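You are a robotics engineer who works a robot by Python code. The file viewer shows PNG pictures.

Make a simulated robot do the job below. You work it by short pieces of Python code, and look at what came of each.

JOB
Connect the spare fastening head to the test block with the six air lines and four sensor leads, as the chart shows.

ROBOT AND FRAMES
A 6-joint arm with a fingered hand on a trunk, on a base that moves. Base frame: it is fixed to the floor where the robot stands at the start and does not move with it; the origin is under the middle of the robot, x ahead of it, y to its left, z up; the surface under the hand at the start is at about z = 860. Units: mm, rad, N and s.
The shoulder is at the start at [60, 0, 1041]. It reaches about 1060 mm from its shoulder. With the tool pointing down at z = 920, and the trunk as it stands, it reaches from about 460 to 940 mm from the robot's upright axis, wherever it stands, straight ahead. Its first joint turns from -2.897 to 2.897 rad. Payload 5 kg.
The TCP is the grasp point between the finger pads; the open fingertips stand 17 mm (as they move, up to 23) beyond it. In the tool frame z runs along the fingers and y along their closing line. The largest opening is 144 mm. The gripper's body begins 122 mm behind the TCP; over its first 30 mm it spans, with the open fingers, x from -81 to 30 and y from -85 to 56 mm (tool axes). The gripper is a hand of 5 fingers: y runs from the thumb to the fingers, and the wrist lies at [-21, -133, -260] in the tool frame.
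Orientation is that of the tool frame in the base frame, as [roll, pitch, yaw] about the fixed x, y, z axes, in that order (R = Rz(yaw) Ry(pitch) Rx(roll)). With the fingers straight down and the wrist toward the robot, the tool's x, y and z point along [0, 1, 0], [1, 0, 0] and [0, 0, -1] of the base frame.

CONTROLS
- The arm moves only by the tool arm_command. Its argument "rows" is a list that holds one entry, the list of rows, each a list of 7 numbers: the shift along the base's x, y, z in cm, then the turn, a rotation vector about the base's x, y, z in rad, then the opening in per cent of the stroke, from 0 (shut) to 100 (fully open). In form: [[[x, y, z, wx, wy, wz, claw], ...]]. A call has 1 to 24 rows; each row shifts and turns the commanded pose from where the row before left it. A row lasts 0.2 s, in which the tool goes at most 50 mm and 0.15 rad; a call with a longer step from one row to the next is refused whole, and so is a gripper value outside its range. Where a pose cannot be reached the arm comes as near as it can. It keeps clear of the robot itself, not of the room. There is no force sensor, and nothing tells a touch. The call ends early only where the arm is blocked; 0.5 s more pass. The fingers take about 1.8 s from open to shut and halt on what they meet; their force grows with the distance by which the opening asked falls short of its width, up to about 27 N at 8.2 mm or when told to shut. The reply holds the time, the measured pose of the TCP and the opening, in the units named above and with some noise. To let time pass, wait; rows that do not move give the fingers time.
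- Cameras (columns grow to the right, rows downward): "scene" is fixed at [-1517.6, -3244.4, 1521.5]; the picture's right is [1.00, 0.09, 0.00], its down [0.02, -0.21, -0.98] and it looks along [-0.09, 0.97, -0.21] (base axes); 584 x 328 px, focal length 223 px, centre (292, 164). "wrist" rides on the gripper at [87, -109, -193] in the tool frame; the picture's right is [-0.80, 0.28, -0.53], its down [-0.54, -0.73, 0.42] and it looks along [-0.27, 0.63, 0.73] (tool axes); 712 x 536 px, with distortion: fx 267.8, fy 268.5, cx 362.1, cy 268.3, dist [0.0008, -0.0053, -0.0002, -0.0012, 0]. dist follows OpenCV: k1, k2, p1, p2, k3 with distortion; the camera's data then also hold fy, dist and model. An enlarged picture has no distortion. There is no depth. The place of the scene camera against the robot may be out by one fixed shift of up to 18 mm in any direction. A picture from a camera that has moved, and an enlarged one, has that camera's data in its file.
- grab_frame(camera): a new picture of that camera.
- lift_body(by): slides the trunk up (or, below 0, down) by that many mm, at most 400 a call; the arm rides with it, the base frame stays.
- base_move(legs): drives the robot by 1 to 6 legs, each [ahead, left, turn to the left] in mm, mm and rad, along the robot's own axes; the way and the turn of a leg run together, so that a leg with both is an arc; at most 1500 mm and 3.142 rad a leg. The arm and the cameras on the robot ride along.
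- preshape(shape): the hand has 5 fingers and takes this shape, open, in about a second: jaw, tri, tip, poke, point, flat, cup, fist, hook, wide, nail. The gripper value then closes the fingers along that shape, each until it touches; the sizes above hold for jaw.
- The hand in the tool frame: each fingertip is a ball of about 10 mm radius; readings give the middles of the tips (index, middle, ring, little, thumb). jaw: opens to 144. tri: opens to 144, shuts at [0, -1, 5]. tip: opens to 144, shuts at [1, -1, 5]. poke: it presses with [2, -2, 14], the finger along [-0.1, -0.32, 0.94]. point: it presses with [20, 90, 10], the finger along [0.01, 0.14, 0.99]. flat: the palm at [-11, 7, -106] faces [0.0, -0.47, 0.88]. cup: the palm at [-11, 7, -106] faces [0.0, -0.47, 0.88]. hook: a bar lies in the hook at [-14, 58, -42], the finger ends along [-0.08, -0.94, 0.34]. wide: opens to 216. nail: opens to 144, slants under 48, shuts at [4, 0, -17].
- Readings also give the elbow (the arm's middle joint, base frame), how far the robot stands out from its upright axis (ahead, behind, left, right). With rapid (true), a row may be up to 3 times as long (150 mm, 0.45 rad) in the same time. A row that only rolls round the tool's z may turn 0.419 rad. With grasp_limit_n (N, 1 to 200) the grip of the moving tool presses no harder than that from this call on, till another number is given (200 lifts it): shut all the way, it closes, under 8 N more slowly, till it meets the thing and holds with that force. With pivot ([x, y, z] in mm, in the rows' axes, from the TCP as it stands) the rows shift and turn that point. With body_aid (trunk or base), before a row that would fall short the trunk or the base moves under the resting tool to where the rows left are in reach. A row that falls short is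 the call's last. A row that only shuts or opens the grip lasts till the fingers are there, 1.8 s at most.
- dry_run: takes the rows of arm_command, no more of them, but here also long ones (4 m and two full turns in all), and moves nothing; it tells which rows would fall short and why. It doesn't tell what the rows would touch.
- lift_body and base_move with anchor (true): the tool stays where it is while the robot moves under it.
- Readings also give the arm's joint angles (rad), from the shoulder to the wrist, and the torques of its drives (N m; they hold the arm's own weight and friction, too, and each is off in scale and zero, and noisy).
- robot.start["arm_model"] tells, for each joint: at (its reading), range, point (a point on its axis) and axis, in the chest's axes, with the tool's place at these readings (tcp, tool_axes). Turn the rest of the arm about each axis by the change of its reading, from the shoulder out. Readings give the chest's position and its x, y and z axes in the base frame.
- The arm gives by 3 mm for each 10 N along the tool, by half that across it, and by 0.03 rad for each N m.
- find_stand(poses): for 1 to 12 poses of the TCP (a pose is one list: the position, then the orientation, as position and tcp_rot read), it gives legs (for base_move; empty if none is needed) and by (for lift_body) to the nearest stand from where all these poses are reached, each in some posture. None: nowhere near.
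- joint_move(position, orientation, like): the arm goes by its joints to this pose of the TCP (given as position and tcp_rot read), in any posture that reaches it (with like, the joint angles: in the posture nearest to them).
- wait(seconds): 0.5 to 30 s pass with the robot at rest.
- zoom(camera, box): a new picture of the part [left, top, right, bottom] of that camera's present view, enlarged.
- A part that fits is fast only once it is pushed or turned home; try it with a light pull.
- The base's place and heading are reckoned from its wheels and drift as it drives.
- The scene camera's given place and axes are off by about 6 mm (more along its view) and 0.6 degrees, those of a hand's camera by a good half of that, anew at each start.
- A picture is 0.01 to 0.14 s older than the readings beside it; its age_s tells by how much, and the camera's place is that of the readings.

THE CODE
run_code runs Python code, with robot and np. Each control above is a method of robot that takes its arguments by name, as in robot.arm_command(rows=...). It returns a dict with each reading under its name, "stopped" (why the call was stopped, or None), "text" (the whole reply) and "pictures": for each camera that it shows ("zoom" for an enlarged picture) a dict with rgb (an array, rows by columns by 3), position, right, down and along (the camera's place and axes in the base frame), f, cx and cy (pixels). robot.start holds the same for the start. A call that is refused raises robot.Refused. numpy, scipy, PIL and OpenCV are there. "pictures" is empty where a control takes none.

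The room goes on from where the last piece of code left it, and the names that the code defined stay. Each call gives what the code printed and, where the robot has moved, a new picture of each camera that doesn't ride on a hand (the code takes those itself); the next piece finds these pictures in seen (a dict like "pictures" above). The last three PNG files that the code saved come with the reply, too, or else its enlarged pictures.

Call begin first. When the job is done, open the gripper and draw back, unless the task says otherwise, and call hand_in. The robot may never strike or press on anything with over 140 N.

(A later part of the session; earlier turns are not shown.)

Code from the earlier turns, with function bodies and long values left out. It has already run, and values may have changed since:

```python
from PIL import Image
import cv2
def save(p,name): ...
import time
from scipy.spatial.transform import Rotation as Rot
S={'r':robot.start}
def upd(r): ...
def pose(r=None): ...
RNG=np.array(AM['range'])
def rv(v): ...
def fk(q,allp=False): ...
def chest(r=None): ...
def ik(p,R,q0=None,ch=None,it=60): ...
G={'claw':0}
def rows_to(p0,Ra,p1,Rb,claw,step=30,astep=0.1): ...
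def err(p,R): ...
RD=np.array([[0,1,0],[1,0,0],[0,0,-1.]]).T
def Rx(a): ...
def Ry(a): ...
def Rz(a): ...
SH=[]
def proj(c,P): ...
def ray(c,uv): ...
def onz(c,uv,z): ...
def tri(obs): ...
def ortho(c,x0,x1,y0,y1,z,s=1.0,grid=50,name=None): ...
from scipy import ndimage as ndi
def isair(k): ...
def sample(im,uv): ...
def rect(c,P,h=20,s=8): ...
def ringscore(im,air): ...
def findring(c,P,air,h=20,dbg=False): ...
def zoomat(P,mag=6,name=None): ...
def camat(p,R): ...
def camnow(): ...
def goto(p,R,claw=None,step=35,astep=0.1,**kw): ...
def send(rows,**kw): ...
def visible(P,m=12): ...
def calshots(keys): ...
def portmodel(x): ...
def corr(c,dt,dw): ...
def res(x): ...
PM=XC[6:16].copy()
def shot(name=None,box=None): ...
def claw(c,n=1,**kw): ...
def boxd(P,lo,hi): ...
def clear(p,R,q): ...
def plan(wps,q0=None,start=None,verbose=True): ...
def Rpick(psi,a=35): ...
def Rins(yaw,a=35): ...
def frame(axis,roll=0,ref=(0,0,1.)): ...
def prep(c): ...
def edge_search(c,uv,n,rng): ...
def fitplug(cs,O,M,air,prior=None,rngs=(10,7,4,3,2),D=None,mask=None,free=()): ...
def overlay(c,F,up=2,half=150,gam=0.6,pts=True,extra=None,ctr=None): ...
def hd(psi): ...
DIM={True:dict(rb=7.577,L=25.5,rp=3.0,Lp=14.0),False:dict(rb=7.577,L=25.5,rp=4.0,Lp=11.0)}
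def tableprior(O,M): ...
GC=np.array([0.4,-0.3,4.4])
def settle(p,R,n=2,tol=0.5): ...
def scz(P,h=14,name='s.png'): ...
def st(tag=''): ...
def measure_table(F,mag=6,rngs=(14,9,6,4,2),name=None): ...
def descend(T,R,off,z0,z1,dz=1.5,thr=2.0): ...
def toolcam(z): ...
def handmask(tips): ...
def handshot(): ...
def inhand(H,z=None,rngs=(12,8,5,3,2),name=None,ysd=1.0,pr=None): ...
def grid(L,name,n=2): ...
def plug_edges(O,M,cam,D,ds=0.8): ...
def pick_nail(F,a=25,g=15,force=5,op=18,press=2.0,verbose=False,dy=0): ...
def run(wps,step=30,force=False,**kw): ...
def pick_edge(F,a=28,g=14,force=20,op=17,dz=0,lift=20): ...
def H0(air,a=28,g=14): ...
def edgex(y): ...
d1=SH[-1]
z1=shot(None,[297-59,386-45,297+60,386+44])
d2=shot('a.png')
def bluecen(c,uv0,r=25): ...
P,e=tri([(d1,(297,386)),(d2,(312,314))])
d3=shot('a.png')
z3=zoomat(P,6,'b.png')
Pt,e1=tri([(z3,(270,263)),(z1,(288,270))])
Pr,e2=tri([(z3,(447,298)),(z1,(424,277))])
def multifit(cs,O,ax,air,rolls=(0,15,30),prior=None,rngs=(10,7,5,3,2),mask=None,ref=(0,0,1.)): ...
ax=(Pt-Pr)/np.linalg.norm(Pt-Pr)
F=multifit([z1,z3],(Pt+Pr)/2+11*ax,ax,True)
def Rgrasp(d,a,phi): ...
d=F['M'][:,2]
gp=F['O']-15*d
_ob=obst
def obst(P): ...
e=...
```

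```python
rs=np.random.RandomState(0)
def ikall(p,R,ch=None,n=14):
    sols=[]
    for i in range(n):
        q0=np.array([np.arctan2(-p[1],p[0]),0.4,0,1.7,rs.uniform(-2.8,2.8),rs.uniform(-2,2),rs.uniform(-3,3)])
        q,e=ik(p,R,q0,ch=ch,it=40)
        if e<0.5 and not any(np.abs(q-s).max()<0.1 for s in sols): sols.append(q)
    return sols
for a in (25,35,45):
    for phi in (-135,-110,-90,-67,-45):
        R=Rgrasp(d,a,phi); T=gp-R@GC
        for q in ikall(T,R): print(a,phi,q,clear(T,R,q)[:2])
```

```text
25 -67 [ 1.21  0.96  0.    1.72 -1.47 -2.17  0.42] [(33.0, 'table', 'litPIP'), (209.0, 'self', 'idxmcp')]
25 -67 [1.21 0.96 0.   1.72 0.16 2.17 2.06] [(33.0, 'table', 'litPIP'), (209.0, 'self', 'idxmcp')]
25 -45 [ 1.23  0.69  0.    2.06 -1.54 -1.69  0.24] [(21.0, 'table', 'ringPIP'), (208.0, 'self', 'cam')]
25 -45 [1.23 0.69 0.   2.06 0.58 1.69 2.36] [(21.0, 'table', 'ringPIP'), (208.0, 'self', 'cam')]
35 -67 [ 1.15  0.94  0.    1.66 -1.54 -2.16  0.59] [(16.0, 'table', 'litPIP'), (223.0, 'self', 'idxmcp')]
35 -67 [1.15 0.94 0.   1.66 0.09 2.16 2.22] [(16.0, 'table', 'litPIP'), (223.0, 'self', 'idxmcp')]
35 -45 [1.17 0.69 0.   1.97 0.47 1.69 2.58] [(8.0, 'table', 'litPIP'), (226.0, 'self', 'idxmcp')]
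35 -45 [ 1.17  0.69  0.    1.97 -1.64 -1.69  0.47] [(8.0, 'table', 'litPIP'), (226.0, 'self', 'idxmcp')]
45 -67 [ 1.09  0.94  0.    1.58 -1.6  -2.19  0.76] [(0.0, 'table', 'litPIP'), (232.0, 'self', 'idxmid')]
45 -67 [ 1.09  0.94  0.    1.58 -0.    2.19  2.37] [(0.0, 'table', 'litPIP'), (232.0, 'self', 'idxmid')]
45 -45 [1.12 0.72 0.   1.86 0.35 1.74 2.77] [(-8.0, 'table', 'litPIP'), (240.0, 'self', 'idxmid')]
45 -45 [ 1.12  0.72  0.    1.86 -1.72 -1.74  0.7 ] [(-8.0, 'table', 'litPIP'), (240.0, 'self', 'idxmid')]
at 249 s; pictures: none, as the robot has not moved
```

```python
def fkw(q):
    c,Rc=chest(); p,R=fk(q); return c+Rc@p,Rc@R
def jpath(qs,go=True,minc=10,dq=0.09):
    q=np.array(S['r']['joint angles']); P=[]; mc=(1e9,)
    for q1 in qs:
        q1=np.array(q1); n=int(np.ceil(np.abs(q1-q).sum()/dq/1.3))
        for i in range(1,n+1):
            qq=q+(q1-q)*i/n; p,R=fkw(qq); P.append((p,R)); mc=min(mc,clear(p,R,qq)[0])
        q=q1
    print('jpath',len(P),mc)
    if not go: return mc
    if mc[0]<minc: raise RuntimeError('not clear')
    p0,Ra=G.get('cmd') or pose(); rows=[]
    for p,R in P:
        rows+=rows_to(p0,Ra,p,R,G['claw'],45,0.14); p0,Ra=p,R
    r=send(rows); G['cmd']=(p0,Ra) if not(r['stopped'] or 'out of reach' in r['text']) else None
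    print(np.array(r['joint angles']),q,G['cmd'] is not None)
Rg=Rgrasp(d,35,-67); Tg=gp-Rg@GC
pre=Tg-55*Rg[:,2]-25*Rg[:,0]
qg,_=ik(pre,Rg,[1.15,0.94,0,1.66,0.09,2.16,2.22]); print(qg,clear(pre,Rg,qg))
q1=np.array([1.15,0.25,0,1.5,0.1,1.9,-2.5]); q2=q1.copy(); q2[6]=2.2
q3,_=ik(pre+[-40,0,120],Rg,qg)
jpath([q1,q2,q3,qg],go=False)
jpath([q1,q2,q3,qg]); goto(pre,Rg); upd(robot.wait(seconds=1)); print(err(pre,Rg))
shot('a.png'); z4=zoomat(gp,6)
F2=fitplug([z4],F['O'],F['M'],True,rngs=(20,12,8,5,3,2)); print(F2['O']-F['O'],F2['M'][:,2],F2['inl']); grid([overlay(z4,F,1.6,170),overlay(z4,F2,1.6,170)],'b.png')
```

```text
[ 1.19  0.88  0.    1.6  -0.03  2.32  2.19] [(54.0, 'table', 'thIP'), (253.0, 'self', 'idxmid'), (289.0, 'head', 'litPIP'), (474.0, 'block', 'litPIP'), (480.0, 'chart', 'idxmid'), (659.0, 'wall', 'litPIP')]
jpath 84 (54.0, 'table', 'thIP')
jpath 84 (54.0, 'table', 'thIP')
[ 1.19  0.88  0.    1.6  -0.04  2.33  2.19] [ 1.19  0.88  0.    1.6  -0.03  2.32  2.19] True
[ 0.11  0.55  1.35 -0.08  0.24  0.08]
[12.75 14.82 -4.8 ] [-0.4   0.41 -0.82] 127
at 269 s; pictures: scene, a.png, b.png
```

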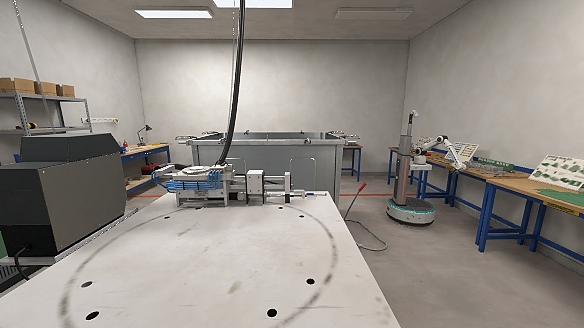

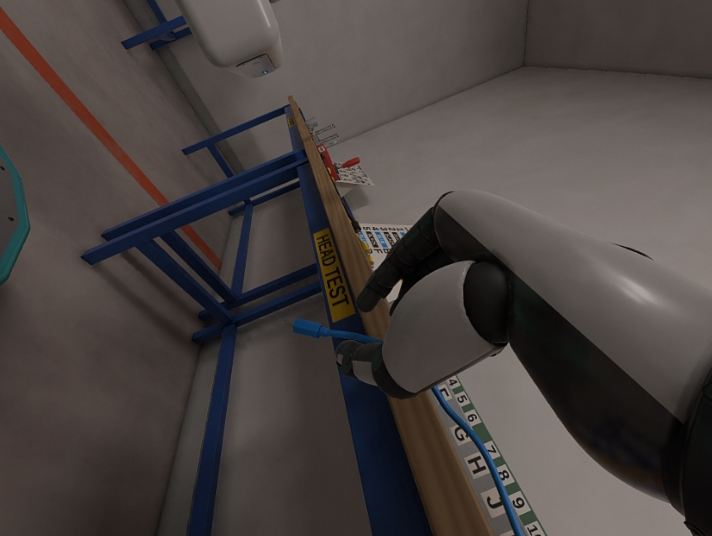

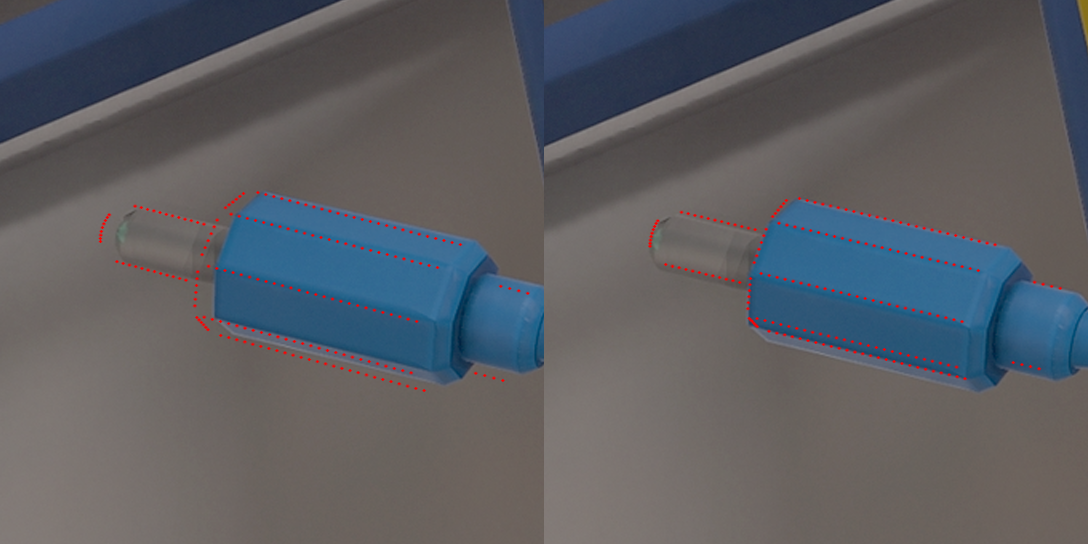

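```python
F2=fitplug([z3,z4],F['O']-2*F['M'][:,2],F['M'],True,rngs=(7,5,3,2)); print(F2['O']-F['O'],F2['M'][:,2],F2['inl'],F2['n'])
L=[overlay(z4,F2,1.6,190)]
d=F2['M'][:,2]; gp=F2['O']-14*d
def flatphi(F,phi):
    R=Rgrasp(F['M'][:,2],35,phi); y=F['M'].T@R[:,1]; an=np.degrees(np.arctan2(y[1],y[0])); return phi-((an+22.5)%45-22.5)
ph=flatphi(F2,-67); print(ph)
Rg=Rgrasp(d,35,ph); Tg=gp-Rg@GC
ok,q=plan([(Tg-30*Rg[:,2],Rg),(Tg,Rg)])
if ok:
    goto(Tg-30*Rg[:,2],Rg,step=15); goto(Tg,Rg,step=8); upd(robot.wait(seconds=0.5)); print(err(Tg,Rg))
    def Hfrom(F):
        p,R=pose(); return dict(O=R.T@(F['O']-p),M=R.T@F['M'],air=F['air'])
    H=Hfrom(F2); z=handshot(); L.append(overlay(toolcam(z),dict(H,D=DIM[True]),1.6,190))
    claw(0,n=2,grasp_limit_n=200); upd(robot.wait(seconds=0.5)); st('shut')
    z=handshot(); L.append(overlay(toolcam(z),dict(H,D=DIM[True]),1.6,190))
grid(L,'a.png')
```

```text
[ 0.33 -0.9   1.88] [-0.31  0.48 -0.82] 286 390
-77.28379030539192
wp [ 389.34 -282.73  797.29] q [ 1.17  1.01  0.    1.51 -0.2   2.47  1.95] err 0.0 jump 0.13 |j6| 2.40 lim 0.39 (45.0, 'table', 'litPIP')
wp [ 406.46 -265.09  780.1 ] q [ 1.13  1.04  0.    1.53 -0.11  2.39  2.  ] err 0.0 jump 0.09 |j6| 2.39 lim 0.48 (21.0, 'table', 'litPIP')
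[ 0.64  1.09  0.6   0.12  0.17 -0.27]
shut [ 407.  -264.   780.7] 7.2 [ 3.3 10.9  6. ] [ -1.7 -16.3   3.7] [ -1.16 -27.88  -7.01   1.05   2.63   0.32]
at 274 s; pictures: scene, a.png
```

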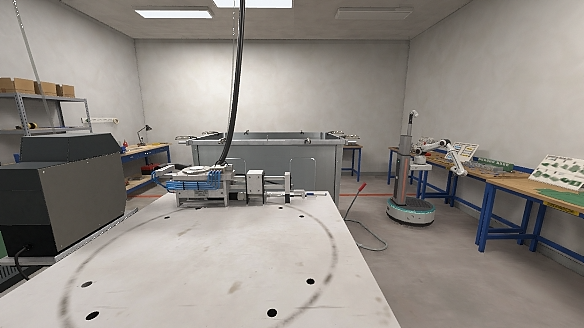

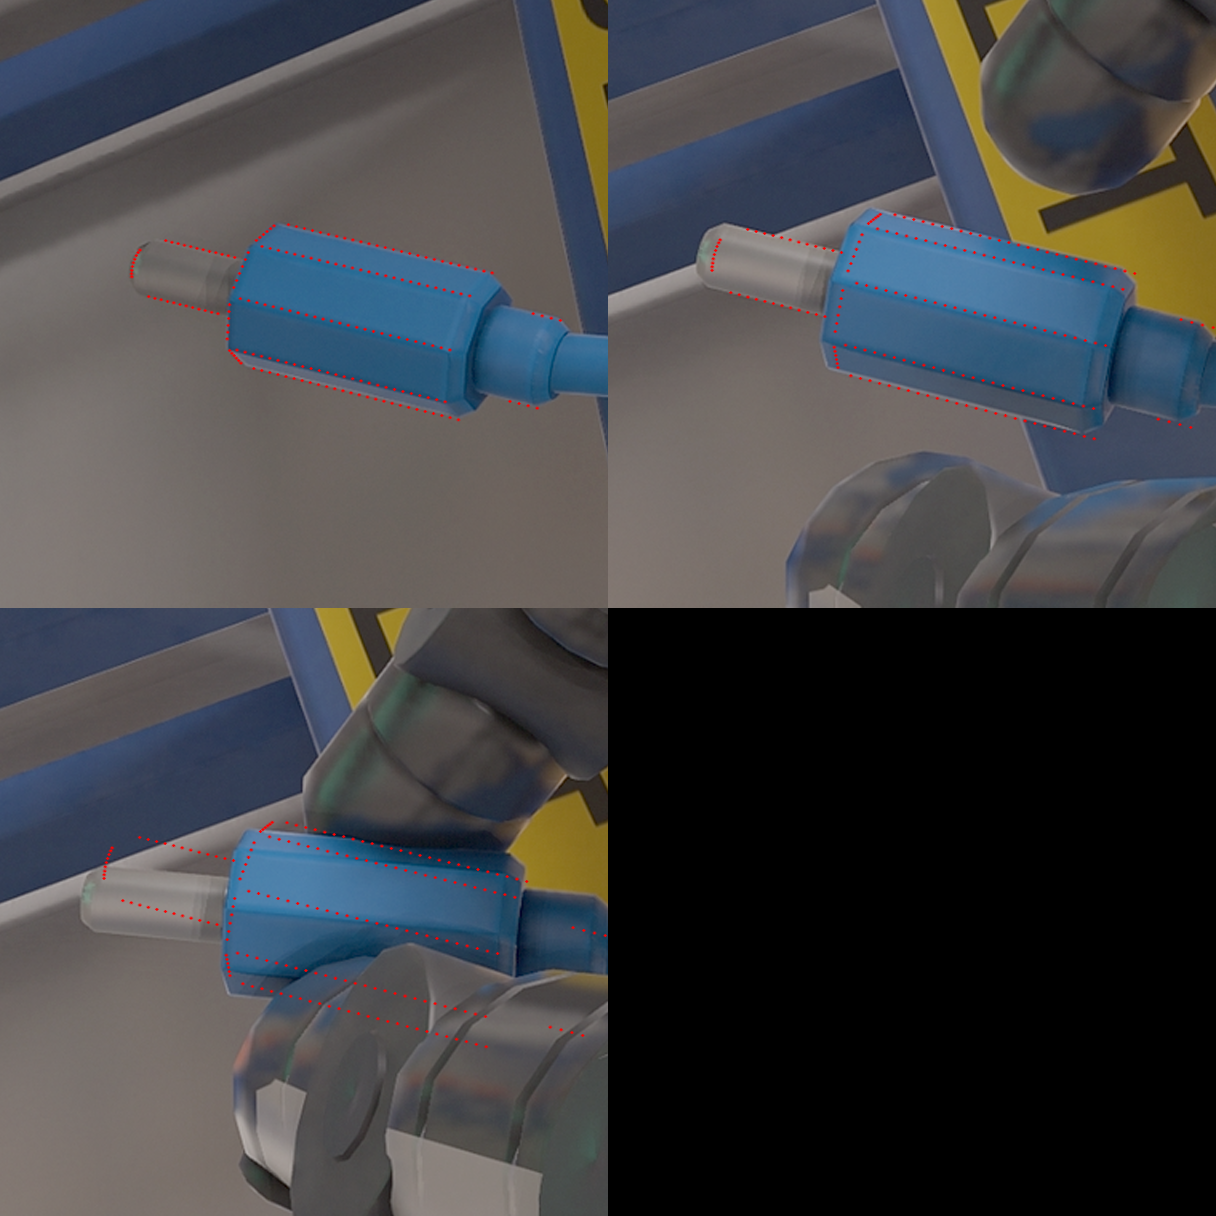

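```python
def gradims(c,sig):
    k=('gr',sig)
    if k not in c:
        g=cv2.GaussianBlur((255*(c['rgb']/255.)**0.6).astype(np.float32),(0,0),sig)
        gx=cv2.Sobel(g,cv2.CV_32F,1,0,ksize=3)/8*sig*2.5; gy=cv2.Sobel(g,cv2.CV_32F,0,1,ksize=3)/8*sig*2.5
        c[k]=np.concatenate([gx,gy],-1)
    return c[k]
def segs_vec(O,M,cam,D):
    B=len(O); e=np.einsum('bji,bj->bi',M,cam-O); rb,L,rp,Lp=D['rb'],D['L'],D['rp'],D['Lp']; da=np.pi/4; k=np.arange(8)
    V=rb*np.c_[np.cos((k-.5)*da),np.sin((k-.5)*da),0*k]; N=np.c_[np.cos(k*da),np.sin(k*da),0*k]; V2=np.roll(V,-1,0); Z=np.array([0,0,1.])
    en=np.linalg.norm(e,axis=1,keepdims=True); vq=(e@N.T-7)/en; vis=vq>0; vp=np.roll(vis,1,1)
    wl=np.where(vis^vp,1.0,np.where(vis&vp,0.45*np.clip(np.minimum(vq,np.roll(vq,1,1))/0.35,0,1),0))
    A=[];Bb=[];W=[]
    def add(a,b,w): A.append(np.broadcast_to(a,(B,)+a.shape[-2:])); Bb.append(np.broadcast_to(b,(B,)+b.shape[-2:])); W.append(w)
    add(V-0.5*Z,V-9*Z,wl*1.2); add(V-9*Z,V-17*Z,wl*.8); add(V-17*Z,V-25*Z,wl*.8)
    th=np.arctan2(e[:,1],e[:,0]); rho=np.hypot(e[:,0],e[:,1]); side=np.c_[-np.sin(th),np.cos(th),0*th]; fr=np.c_[np.cos(th),np.sin(th),0*th]
    fv=(e[:,2]>0)[:,None]; lat=np.abs(side@((V+V2)/2).T); fo=np.clip(e[:,2]/rho/0.12,0,1)[:,None]
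    add(V*.9+V2*.1,V*.1+V2*.9,np.clip(np.abs(vq)/0.5,0.2,1)*0.8*np.where(vis,1-0.4*fo,(fv&(lat>rp+1))*fo))
    z0=np.minimum(0.7+np.maximum(0,-e[:,2]/rho)*np.sqrt(rb**2-rp**2),Lp-2)
    ss=np.stack([side,-side],1); add(ss*rp+z0[:,None,None]*Z,ss*rp+(Lp-1.2)*Z,np.repeat((1.6*(Lp-1.2-z0)/10)[:,None],2,1))
    sg=np.where(e[:,2]<Lp,1,-1)[:,None]; r_=rp-1
    a=(sg*fr*r_*0.9-side*r_*0.7+Lp*Z)[:,None]; b=(sg*fr*r_*0.9+side*r_*0.7+Lp*Z)[:,None]; add(a,b,np.full((B,1),0.9))
    add(ss*4.5-29.5*Z,ss*4.5-33*Z,np.full((B,2),0.4))
    return np.concatenate(A,1),np.concatenate(Bb,1),np.concatenate(W,1)
def score_vec(c,O,M,D,sig,mimg=None,cap=14.):
    A,B,W=segs_vec(O,M,c['position'],D); A=O[:,None]+np.einsum('bij,bsj->bsi',M,A); B=O[:,None]+np.einsum('bij,bsj->bsi',M,B)
    a=proj(c,A); b=proj(c,B); t=b-a; t/=np.linalg.norm(t,axis=-1,keepdims=True)+1e-9
    s=(np.arange(6)+.5)/6; uv=(a[:,:,None]+(b-a)[:,:,None]*s[:,None]).astype(np.float32); sh=uv.shape[:3]
    u=uv[...,0].reshape(sh[0],-1); v=uv[...,1].reshape(sh[0],-1); Gm=gradims(c,sig)
    gx=cv2.remap(Gm[...,:3].copy(),u,v,cv2.INTER_LINEAR).reshape(sh+(3,)); gy=cv2.remap(Gm[...,3:].copy(),u,v,cv2.INTER_LINEAR).reshape(sh+(3,))
    gn=-t[...,1,None,None]*gx+t[...,0,None,None]*gy; gt=t[...,0,None,None]*gx+t[...,1,None,None]*gy
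    m=np.ones(sh,np.float32) if mimg is None else cv2.remap(mimg,u,v,cv2.INTER_LINEAR).reshape(sh)
    mm=m.mean(-1); g=np.linalg.norm((gn*m[...,None]).mean(2),axis=-1)/np.maximum(mm,0.05); g2=(np.linalg.norm(gt,axis=-1)*m).mean(2)/np.maximum(mm,0.05)
    g=np.maximum(g-1.0*g2,0)
    return (W*(mm*(g/(g+cap*0.5)*1.5-0.35))).sum(1)
def cem(f,x0,sd,sigs=(5,5,4,3,3,2,2,1.5,1.2,1.2),n=1500,seed=0):
    r=np.random.RandomState(seed); x0=np.array(x0,float); sd=np.array(sd,float)
    X=x0+sd*r.randn(n*3,len(x0))
    for it,sg in enumerate(sigs):
        s=f(X,sg); k=np.argsort(-s)[:max(20,int(120*0.8**it))]; E=X[k]
        if it==len(sigs)-1: break
        i=r.randint(len(E),size=(n,3))
        X=np.vstack([E,E[i[:,0]]+r.uniform(0,0.6,(n,1))*(E[i[:,1]]-E[i[:,2]])+sd*0.25*0.7**it*r.randn(n,len(x0))])
    return E[0],s[k[0]]
def maskimg(c,tips,shape):
    ti,tt=np.array(tips[0]),np.array(tips[4]); m=np.ones(c['rgb'].shape[:2],np.float32)
    dv=np.array([0,-30,-7.]) if shape=='nail' else np.array([0,-13,-30.])
    for C,r_ in [(tt+s*dv,11.8+2.0*s) for s in np.linspace(0,1,8)]+[(tt+dv*0.95,17.0)]*(shape!='nail'):
        uv=proj(c,C); cv2.circle(m,(int(uv[0]),int(uv[1])),int(r_*c['f']/((C-c['position'])@c['along'])),0,-1)
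    return m
def inhand(H=None,z=None,air=None,wide=False,name=None,a0=35,quiet=False):
    z=z or handshot(); c=toolcam(z); tips=z['tips']; air=H['air'] if air is None else air; D=DIM[air]
    mid=(np.array(tips[0])+np.array(tips[4]))/2+[0,0.5,0]; mi=maskimg(c,tips,S['r']['shape'])
    def pm(X):
        X=np.atleast_2d(X); M=(Rot.from_euler('y',90-X[:,3:4],degrees=True)*Rot.from_euler('x',-X[:,4:5],degrees=True)*Rot.from_euler('z',X[:,5:6],degrees=True)).as_matrix()
        M0=Rot.from_euler('y',90-X[:,3:4],degrees=True).as_matrix()
        return mid+M[:,:,2]*X[:,0:1]-M0[:,:,0]*X[:,1:2]+np.array([0,1,0])*X[:,2:3],M
    if H is None or 'x' not in H: x0=[14,0,0,a0,0,0]; sd=[3,3,0.8,10,6,12]
    else: x0=H['x']; sd=[3,3,0.8,10,6,12] if wide else [1,1,0.6,4,3,6]
    def f(X,sg):
        O,M=pm(X); return score_vec(c,O,M,D,sg,mi)-0.12*(X[:,2]/1.0)**2
    x,s=cem(f,x0,sd); O,M=pm(x); O,M=O[0],M[0]
    def prior(O,M):
        t=(mid-O)@M[:,2]; C=O+t*M[:,2]; return np.array([(C[1]-mid[1])/0.8,M[1,2]/0.3])
    def mk(c_,uv,W): return cv2.remap(mi,uv[:,0:1].astype(np.float32),uv[:,1:2].astype(np.float32),cv2.INTER_NEAREST)[:,0]
    Fh=fitplug(c,O,M,air,prior,rngs=(3,2,2),mask=mk); Fh['z']=z; Fh['c']=c; Fh['x']=x; Fh['s']=s
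    O,M=Fh['O'],Fh['M']; t=(mid-O)@M[:,2]; C=O+t*M[:,2]; Fh['tip']=O+M[:,2]*D['Lp']
    Fh['tilt']=np.degrees(np.arctan2(M[2,2],M[0,2])); Fh['skew']=np.degrees(np.arcsin(M[1,2]))
    if not quiet: print('hand tip',Fh['tip'],'tilt %.1f skew %.1f'%(Fh['tilt'],Fh['skew']),'grip %.1f'%t,'off',C-mid,'x',x,'s %.1f'%s,Fh['inl'],'/',Fh['n'])
    Fh['im']=overlay(c,Fh,1.3,190)
    if name: Image.fromarray(Fh['im']).save(name)
    return Fh
t=time.time(); H=inhand(air=True,z=z); print(time.time()-t); L=[H['im']]
run([(Tg-50*Rg[:,2]+[0,0,30],Rg),([380,-330,960],Rg)],step=15); H=inhand(H,wide=True); L.append(H['im']); st()
run([([470,-370,1010],Rg)],step=20); H=inhand(H,wide=True); L.append(H['im']); st()
grid(L,'a.png',3); scz([520,-420,930],18);
```

```text
hand tip [25.51 -6.61 17.82] tilt 35.1 skew -9.4 grip -14.0 off [ 2.1   0.15 -2.94] x [13.48 -4.81 -0.5  35.2  -9.4  -3.97] s 10.1 124 / 195
3.5692834854125977
wp [ 377.93 -294.49  838.76] q [ 1.2   0.94  0.    1.52 -0.31  2.59  1.89] err 0.0 jump 0.11 |j6| 2.48 lim 0.27 (49.0, 'table', 'litPIP')
wp [ 380. -330.  960.] q [ 1.06  2.06  0.    0.03 -2.86  2.86 -3.  ] err 1017.3 jump 4.66 |j6| 2.68 lim 0.00 (59.0, 'table', 'J6')
Traceback (most recent call last):
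  File "code39", line 75, in <module>
    run([(Tg-50*Rg[:,2]+[0,0,30],Rg),([380,-330,960],Rg)],step=15); H=inhand(H,wide=True); L.append(H['im']); st()
    ~~~^^^^^^^^^^^^^^^^^^^^^^^^^^^^^^^^^^^^^^^^^^^^^^^^^^^^^^^^^^^
  File "code28", line 4, in run
    if not ok and not force: raise RuntimeError('plan not ok')
                             ^^^^^^^^^^^^^^^^^^^^^^^^^^^^^^^^^
RuntimeError: plan not ok
at 274 s; pictures: none, as the robot has not moved
```

```python
def Rv(yaw,a=35): return Rins(yaw,a)
wps=[(Tg-25*Rg[:,2]+[0,0,25],Rg),([395,-290,900],Rv(150)),([480,-300,960],Rv(140)),([600,-330,1010],Rv(110))]
ok,q=plan(wps)
ok2,q2=plan([([650,-340,1030],Rv(70)),([660,-350,1040],Rv(30)),([660,-370,1030],Rv(5))],q0=q,start=(np.array(wps[-1][0],float),wps[-1][1]))
```

```text
wp [ 392.19 -279.79  819.43] q [ 1.16  0.96  0.    1.54 -0.21  2.5   1.95] err 0.0 jump 0.12 |j6| 2.50 lim 0.37 (50.0, 'table', 'thIP')
wp [ 395. -290.  900.] q [ 0.99  0.77  0.    1.4  -0.78  2.68  1.16] err 0.0 jump 0.07 |j6| 2.54 lim 0.14 (31.0, 'table', 'thIP')
wp [ 480. -300.  960.] q [ 0.94  0.79  0.    1.22 -0.75  2.86  1.24] err 16.7 jump 0.06 |j6| 2.75 lim 0.00 (57.0, 'table', 'thIP')
wp [ 600. -330. 1010.] q [0.92 0.7  0.   1.23 0.18 2.2  2.23] err 0.0 jump 0.17 |j6| 2.20 lim 0.07 (107.0, 'table', 'thIP')
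wp [ 650. -340. 1030.] q [0.84 0.34 0.   1.74 0.92 1.26 2.84] err 0.0 jump 0.11 |j6| 1.26 lim 0.16 (140.0, 'head', 'idxmid')
wp [ 660. -350. 1040.] q [0.56 0.13 0.   1.99 1.76 0.27 3.  ] err 36.0 jump 0.15 |j6| 0.27 lim 0.00 (133.0, 'head', 'idxmid')
wp [ 660. -370. 1030.] q [0.24 0.16 0.   2.17 2.86 0.57 0.99] err 420.8 jump 1.13 |j6| 0.11 lim 0.00 (116.0, 'head', 'idxmid')
at 274 s; pictures: none, as the robot has not moved
```

```python
def ikpos(p,q):
    c,Rc=chest(); pc=Rc.T@(p-c); q=q.copy()
    for k in range(40):
        pp,RR,pts,axs=fk(q,True); e=pc-pp
        if np.linalg.norm(e)<0.02: break
        J=np.array([np.cross(axs[i],pp-pts[i]) for i in (0,1,3)]).T
        dq=J.T@np.linalg.solve(J@J.T+25*np.eye(3),e); dq*=min(1,0.3/np.abs(dq).max()); q[[0,1,3]]+=dq; q=np.clip(q,RNG[:,0],RNG[:,1])
    return q,np.linalg.norm(e)
def wpath(p1,q1,go=True,minc=10,q0=None,p0=None,dtool=None,bump=0,step=30,dq=0.1):
    q0=np.array(S['r']['joint angles'] if q0 is None else q0); p0=fkw(q0)[0] if p0 is None else p0; p1=np.array(p1,float); q1=np.array(q1)
    n=int(np.ceil(max(np.linalg.norm(p1-p0)/step,np.abs(q1-q0)[4:].max()/dq,1))); q=q0.copy(); P=[]; mc=(1e9,); me=0; ds=[]
    for i in range(1,n+1):
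        s=i/n; q[4:]=q0[4:]+(q1-q0)[4:]*s; q,e=ikpos(p0+(p1-p0)*s+[0,0,bump*np.sin(np.pi*s)],q); me=max(me,e); p,R=fkw(q); P.append((p,R)); mc=min(mc,clear(p,R,q)[0])
        if dtool is not None and i%max(1,n//5)==0: ds.append(R@dtool)
    print('wpath',n,'err %.1f'%me,mc,*ds)
    if not go: return mc[0]>=minc and me<1
    if mc[0]<minc or me>1: raise RuntimeError('not clear')
    p0,Ra=G.get('cmd') or pose(); rows=[]
    for p,R in P:
        rows+=rows_to(p0,Ra,p,R,G['claw'],45,0.14); p0,Ra=p,R
    r=send(rows); G['cmd']=(p0,Ra) if not(r['stopped'] or 'out of reach' in r['text']) else None
    if G['cmd'] is None or np.abs(np.array(r['joint angles'])-q).max()>0.1: print('DIFF',np.array(r['joint angles']),q,r['text']); raise RuntimeError('path')
def tiltd(a): return np.array([np.cos(np.radians(a)),0,np.sin(np.radians(a))])
P1=np.array([640,-350,1020.]); qt,e=ik(P1,Rv(5),[0.25,0.2,0,2.0,-1.9,0.5,0.7]); print(qt,e)
run(wps[:2],step=12); H=inhand(H,wide=True); L.append(H['im']); st()
wpath(P1,qt,go=False,dtool=tiltd(35),bump=40)
```

```text
[ 0.36  0.17  0.    2.   -1.92  0.4   0.74] 0.008722708902954813
wp [ 392.19 -279.79  819.43] q [ 1.16  0.96  0.    1.54 -0.21  2.5   1.95] err 0.0 jump 0.12 |j6| 2.50 lim 0.37 (50.0, 'table', 'thIP')
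wp [ 395. -290.  900.] q [ 0.99  0.77  0.    1.4  -0.78  2.68  1.16] err 0.0 jump 0.07 |j6| 2.54 lim 0.14 (31.0, 'table', 'thIP')
hand tip [27.41 -0.66 16.5 ] tilt 33.8 skew 4.0 grip -13.5 off [ 2.65 -0.05 -3.95] x [13.94 -3.55  0.72 33.43  3.48  5.93] s 10.1 119 / 195
 [ 396.5 -287.8  900.5] 7.6 [ 2.  11.   6.3] [  1.9 -17.1   4. ] [ -1.44 -27.39 -10.82   0.48   1.85   0.34]
wpath 23 err 0.0 (60.0, 'table', 'thIP') [ 0.31 -0.32 -0.89] [ 0.55 -0.23 -0.81] [ 0.55 -0.02 -0.84] [ 0.38  0.09 -0.92] [ 0.16  0.08 -0.98]
at 278 s; pictures: scene, 437_zoom.png
```

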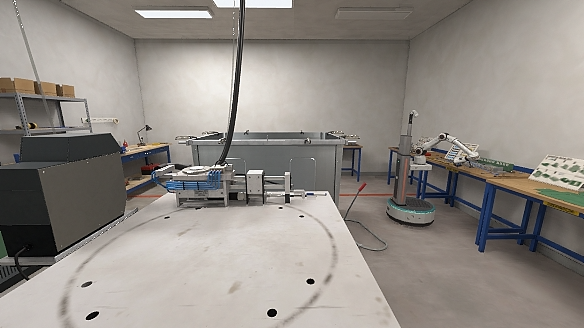

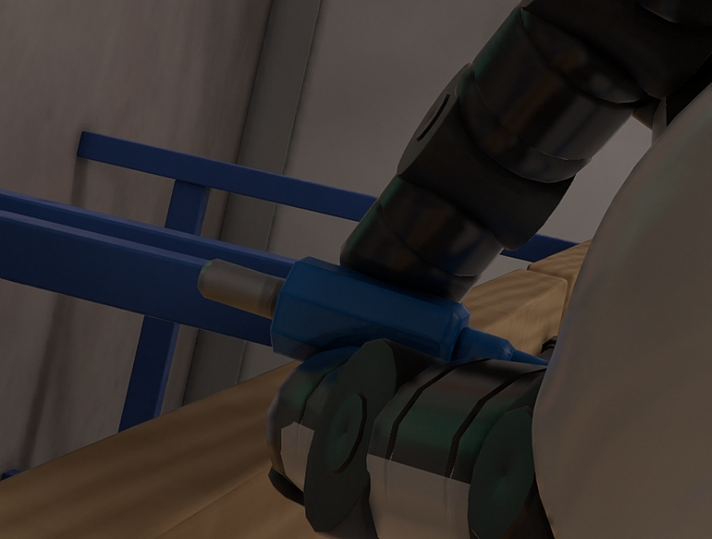

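```python
P1=np.array([630,-290,1000.]); qt,e=ik(P1,Rv(5),qt); print(qt,e)
wpath(P1,qt,dtool=tiltd(35),bump=40); goto(P1,Rv(5)); upd(robot.wait(seconds=0.5))
H=inhand(H,wide=True); L=[H['im']]; st()
upd(robot.wait(seconds=10)); H=inhand(H); L.append(H['im']); st()
grid(L,'a.png',2); scz([620,-420,930],18); shot('b.png');
```

```text
[ 0.24  0.13  0.    2.11 -1.98  0.54  0.81] 3.838553583048541e-05
wpath 22 err 0.0 (59.0, 'table', 'thIP') [ 0.3  -0.32 -0.9 ] [ 0.53 -0.22 -0.82] [ 0.51 -0.02 -0.86] [ 0.33  0.09 -0.94] [ 0.11  0.06 -0.99]
hand tip [ 50.36  -2.33 -21.02] tilt -11.8 skew -0.8 grip -39.8 off [ -3.    -0.1  -14.37] x [ 23.3  -16.54  -0.18  13.57  14.55 -10.47] s 3.9 79 / 211
 [ 629.6 -288.5 1001.1] 7.0 [ 2.1 12.7  5.9] [ -0.7 -16.6   2.8] [ -1.45 -20.25 -15.84  -1.19   1.01   0.36]
hand tip [ 58.38  -0.61 -17.97] tilt -11.1 skew 0.8 grip -47.8 off [ -2.05  -0.42 -10.44] x [ 25.69 -13.59  -1.13   9.32  12.17 -14.2 ] s 3.6 86 / 211
 [ 629.6 -288.5 1001.1] 6.8 [ 2.1 12.7  5.9] [ -2.6 -15.7   2.9] [ -1.32 -20.21 -15.9   -1.18   0.95   0.36]
at 302 s; pictures: scene, a.png, s.png, b.png
```

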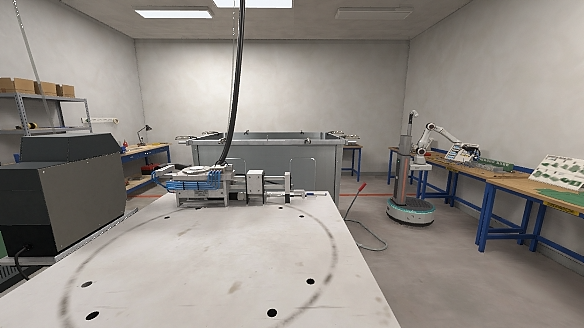

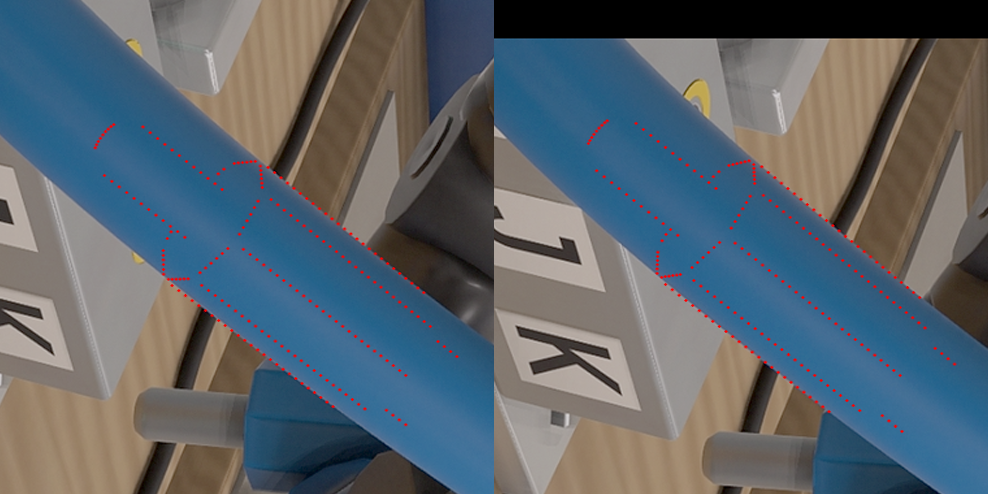

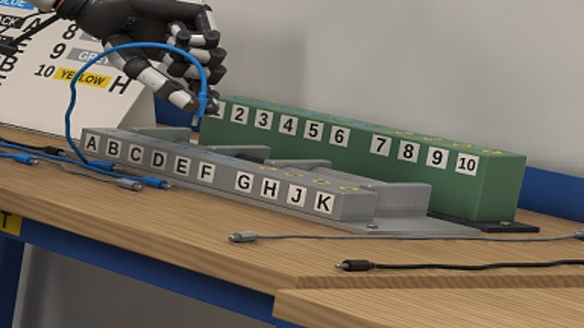

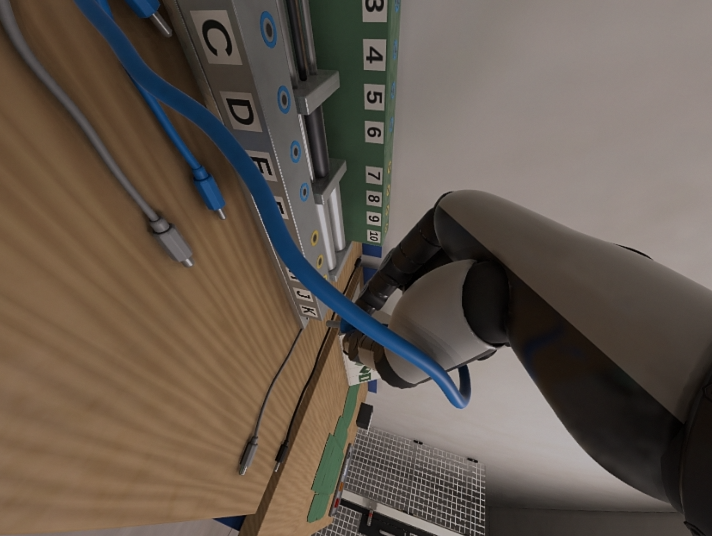

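```python
scz([560,0,900],16,'s.png'); shot('a.png',[0,0,356,268]); Hs=toolcam(H['z']); save(H['z'],'b.png')
```

```text
at 302 s; pictures: s.png, a.png, b.png
```

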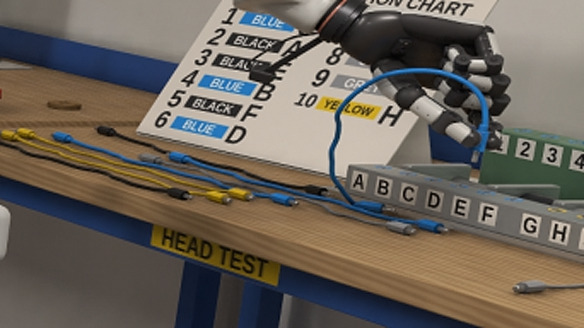

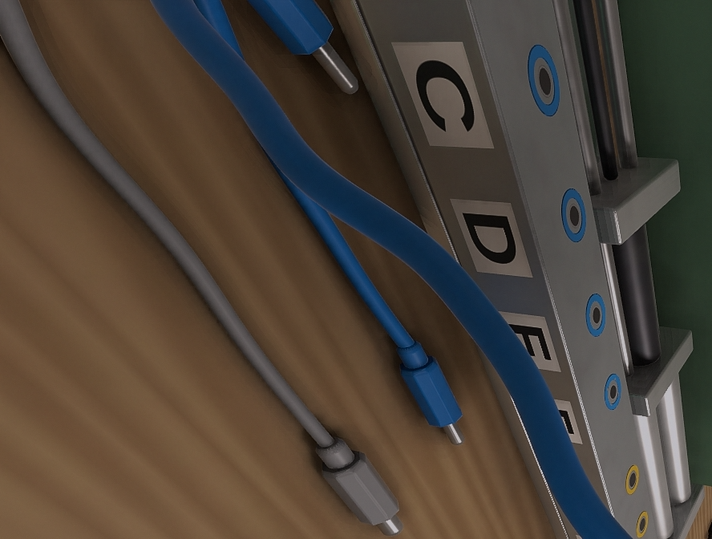

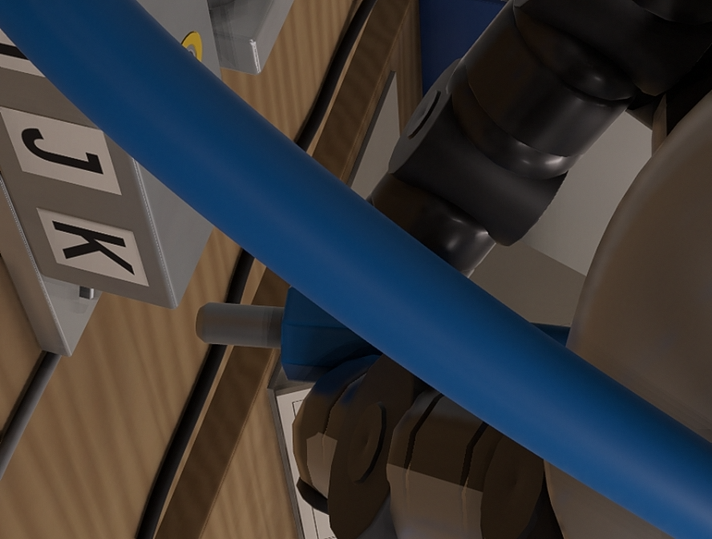

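```python
P2=np.array([560,-200,1350.]); R2=Rpick(100,10)
qa,e=ik(P2,R2,[0.4,0.2,0,1.0,0.1,1.8,-1.0]); print(qa,e)
ok,q=plan([([620,-270,1150],Rv(5)),([580,-230,1280],Rz(8)@Rx(-25)@RD),(P2,R2)])
if ok:
    run([([620,-270,1150],Rv(5))],step=15); scz([620,-250,1080],22,'a.png')
    run([([580,-230,1280],Rz(8)@Rx(-25)@RD),(P2,R2)],step=15); upd(robot.wait(seconds=2))
    H=inhand(air=True,name='b.png'); st(); scz([560,-250,1130],26)
```

```text
[ 0.65  0.28  0.    0.79 -0.13  2.07 -1.29] 0.0031910718217627266
wp [ 620. -270. 1150.] q [ 0.19 -0.07  0.    1.94 -1.28  0.62  0.  ] err 0.0 jump 0.14 |j6| 0.53 lim 0.48 (121.0, 'head', 'idxmid')
wp [ 580. -230. 1280.] q [ 0.4  -0.07  0.    1.42 -0.31  1.21 -1.02] err 0.0 jump 0.24 |j6| 0.64 lim 0.69 (260.0, 'head', 'idxmid')
wp [ 560. -200. 1350.] q [ 0.65  0.28  0.    0.79 -0.13  2.07 -1.29] err 0.0 jump 0.11 |j6| 1.31 lim 0.75 (398.0, 'head', 'idxmid')
wp [ 620. -270. 1150.] q [ 0.19 -0.07  0.    1.94 -1.28  0.62  0.  ] err 0.0 jump 0.14 |j6| 0.53 lim 0.48 (121.0, 'head', 'idxmid')
wp [ 580. -230. 1280.] q [ 0.4  -0.07  0.    1.42 -0.31  1.21 -1.02] err 0.0 jump 0.23 |j6| 0.64 lim 0.69 (260.0, 'head', 'idxmid')
wp [ 560. -200. 1350.] q [ 0.65  0.28  0.    0.79 -0.13  2.07 -1.29] err 0.0 jump 0.11 |j6| 1.31 lim 0.75 (398.0, 'head', 'idxmid')
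hand tip [22.51 -8.05 20.2 ] tilt 36.6 skew -12.2 grip -13.8 off [ 1.25  0.2  -1.61] x [ 13.87  -1.87   0.36  36.6  -11.95  -5.01] s 10.2 104 / 195
 [ 558.4 -199.4 1348.9] 4.2 [ 2.4 11.   7.4] [ -3.5 -16.8   3.9] [ -1.6  -21.77 -13.62   1.59  -0.03   0.19]
at 315 s; pictures: scene, a.png, b.png, s.png
```

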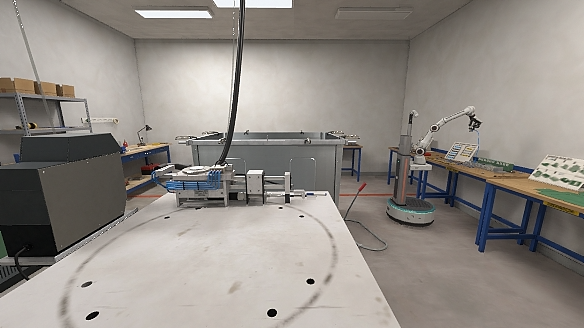

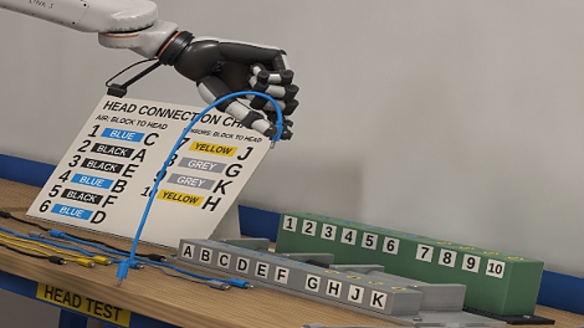

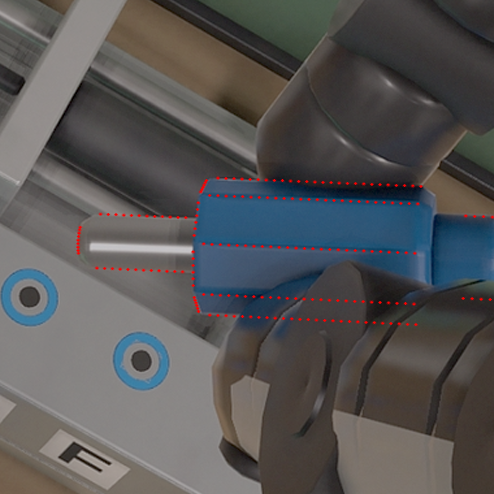

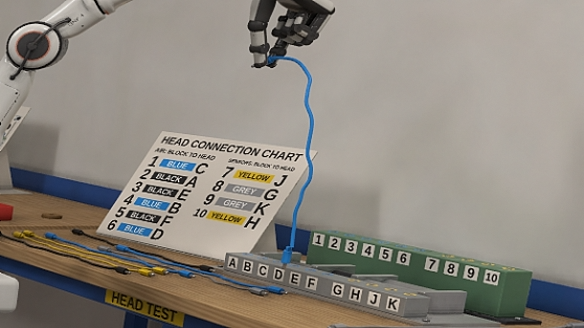

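```python
R2=Rpick(108,10)
wps=[([600,-330,1310],Rpick(100,-10)),([620,-390,1260],Rpick(100,-15)),([600,-300,1170],Rpick(105,0)),([560,-170,1050],Rpick(108,25)),([530,-100,940],Rpick(108,33)),([522,-80,884],Rpick(108,35))]
ok,q=plan(wps)
if ok:
    run(wps[:2],step=15); upd(robot.wait(seconds=1)); scz([620,-430,1050],28,'a.png')
    run(wps[2:],step=15); upd(robot.wait(seconds=0.5)); scz([560,-280,900],22,'b.png'); st()
```

```text
wp [ 600. -330. 1310.] q [ 0.68  0.38  0.    0.73 -0.17  1.77 -1.39] err 0.0 jump 0.08 |j6| 1.77 lim 0.69 (417.0, 'head', 'idxmid')
wp [ 620. -390. 1260.] q [ 0.72  0.42  0.    0.82 -0.1   1.55 -1.42] err 0.0 jump 0.07 |j6| 1.55 lim 0.73 (364.0, 'head', 'idxmid')
wp [ 600. -300. 1170.] q [ 0.7   0.29  0.    1.23  0.11  1.51 -1.48] err 0.0 jump 0.10 |j6| 1.51 lim 0.88 (286.0, 'head', 'idxmid')
wp [ 560. -170. 1050.] q [ 0.68  0.26  0.    1.64  0.35  1.53 -1.55] err 0.0 jump 0.06 |j6| 1.51 lim 0.93 (176.0, 'head', 'ringPIP')
wp [ 530. -100.  940.] q [ 0.64  0.3   0.    1.94  0.56  1.36 -1.66] err 0.0 jump 0.07 |j6| 1.36 lim 0.63 (86.0, 'table', 'litPIP')
wp [522. -80. 884.] q [ 0.62  0.37  0.    2.01  0.67  1.28 -1.75] err 0.0 jump 0.05 |j6| 1.28 lim 0.56 (27.0, 'table', 'litPIP')
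wp [ 600. -330. 1310.] q [ 0.68  0.38  0.    0.73 -0.17  1.77 -1.39] err 0.0 jump 0.08 |j6| 1.77 lim 0.69 (417.0, 'head', 'idxmid')
wp [ 620. -390. 1260.] q [ 0.72  0.42  0.    0.82 -0.1   1.55 -1.42] err 0.0 jump 0.07 |j6| 1.55 lim 0.73 (364.0, 'head', 'idxmid')
wp [ 600. -300. 1170.] q [ 0.7   0.29  0.    1.23  0.11  1.5  -1.48] err 0.0 jump 0.10 |j6| 1.50 lim 0.89 (286.0, 'head', 'idxmid')
wp [ 560. -170. 1050.] q [ 0.68  0.26  0.    1.64  0.35  1.53 -1.55] err 0.0 jump 0.06 |j6| 1.51 lim 0.93 (176.0, 'head', 'ringPIP')
wp [ 530. -100.  940.] q [ 0.64  0.3   0.    1.94  0.57  1.36 -1.66] err 0.0 jump 0.07 |j6| 1.36 lim 0.63 (86.0, 'table', 'litPIP')
wp [522. -80. 884.] q [ 0.63  0.38  0.    2.01  0.67  1.28 -1.75] err 0.0 jump 0.05 |j6| 1.28 lim 0.56 (27.0, 'table', 'litPIP')
 [520.9 -79.  885.7] 4.2 [ 2.4 11.   7.4] [ -3.2 -16.9   3.7] [ -1.36 -22.13 -11.42   1.61   1.92   0.07]
at 334 s; pictures: scene, a.png, b.png
```

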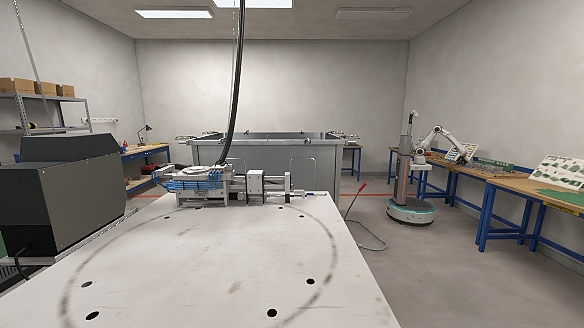

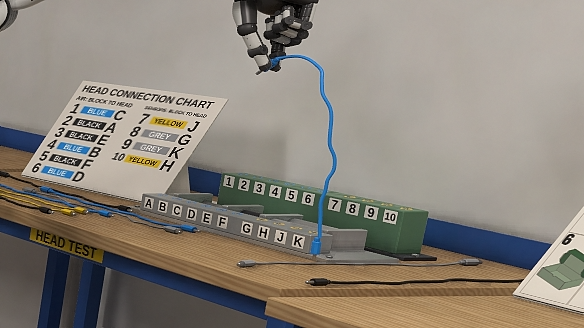

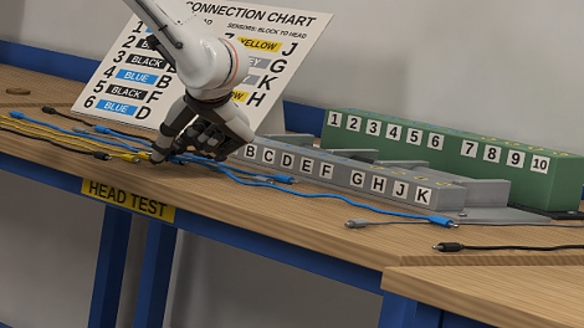

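```python
goto([522,-80,879],Rpick(108,35),step=4); claw(15); goto([522,-80,930],Rpick(108,35),step=12)
run([([540,100,1030],Rpick(100,20)),([540,490,980],Rpick(95,30))]); upd(robot.wait(seconds=0.5))
d=shot('a.png'); ortho(d,340,720,380,680,860,2.5,grid=20,name='c.png'); zoomat(np.array([520,580,860.]),3,'b.png');
```

```text
wp [ 540.  100. 1030.] q [ 0.08 -0.17  0.    2.16  0.51  0.8  -0.8 ] err 0.0 jump 0.17 |j6| 0.80 lim 0.39 (89.0, 'table', 'litPIP')
wp [540. 490. 980.] q [-0.74  0.23  0.    1.89 -0.31  0.25  0.99] err 0.0 jump 0.16 |j6| 0.25 lim 0.38 (128.0, 'table', 'thIP')
at 345 s; pictures: scene, a.png, c.png, b.png
```

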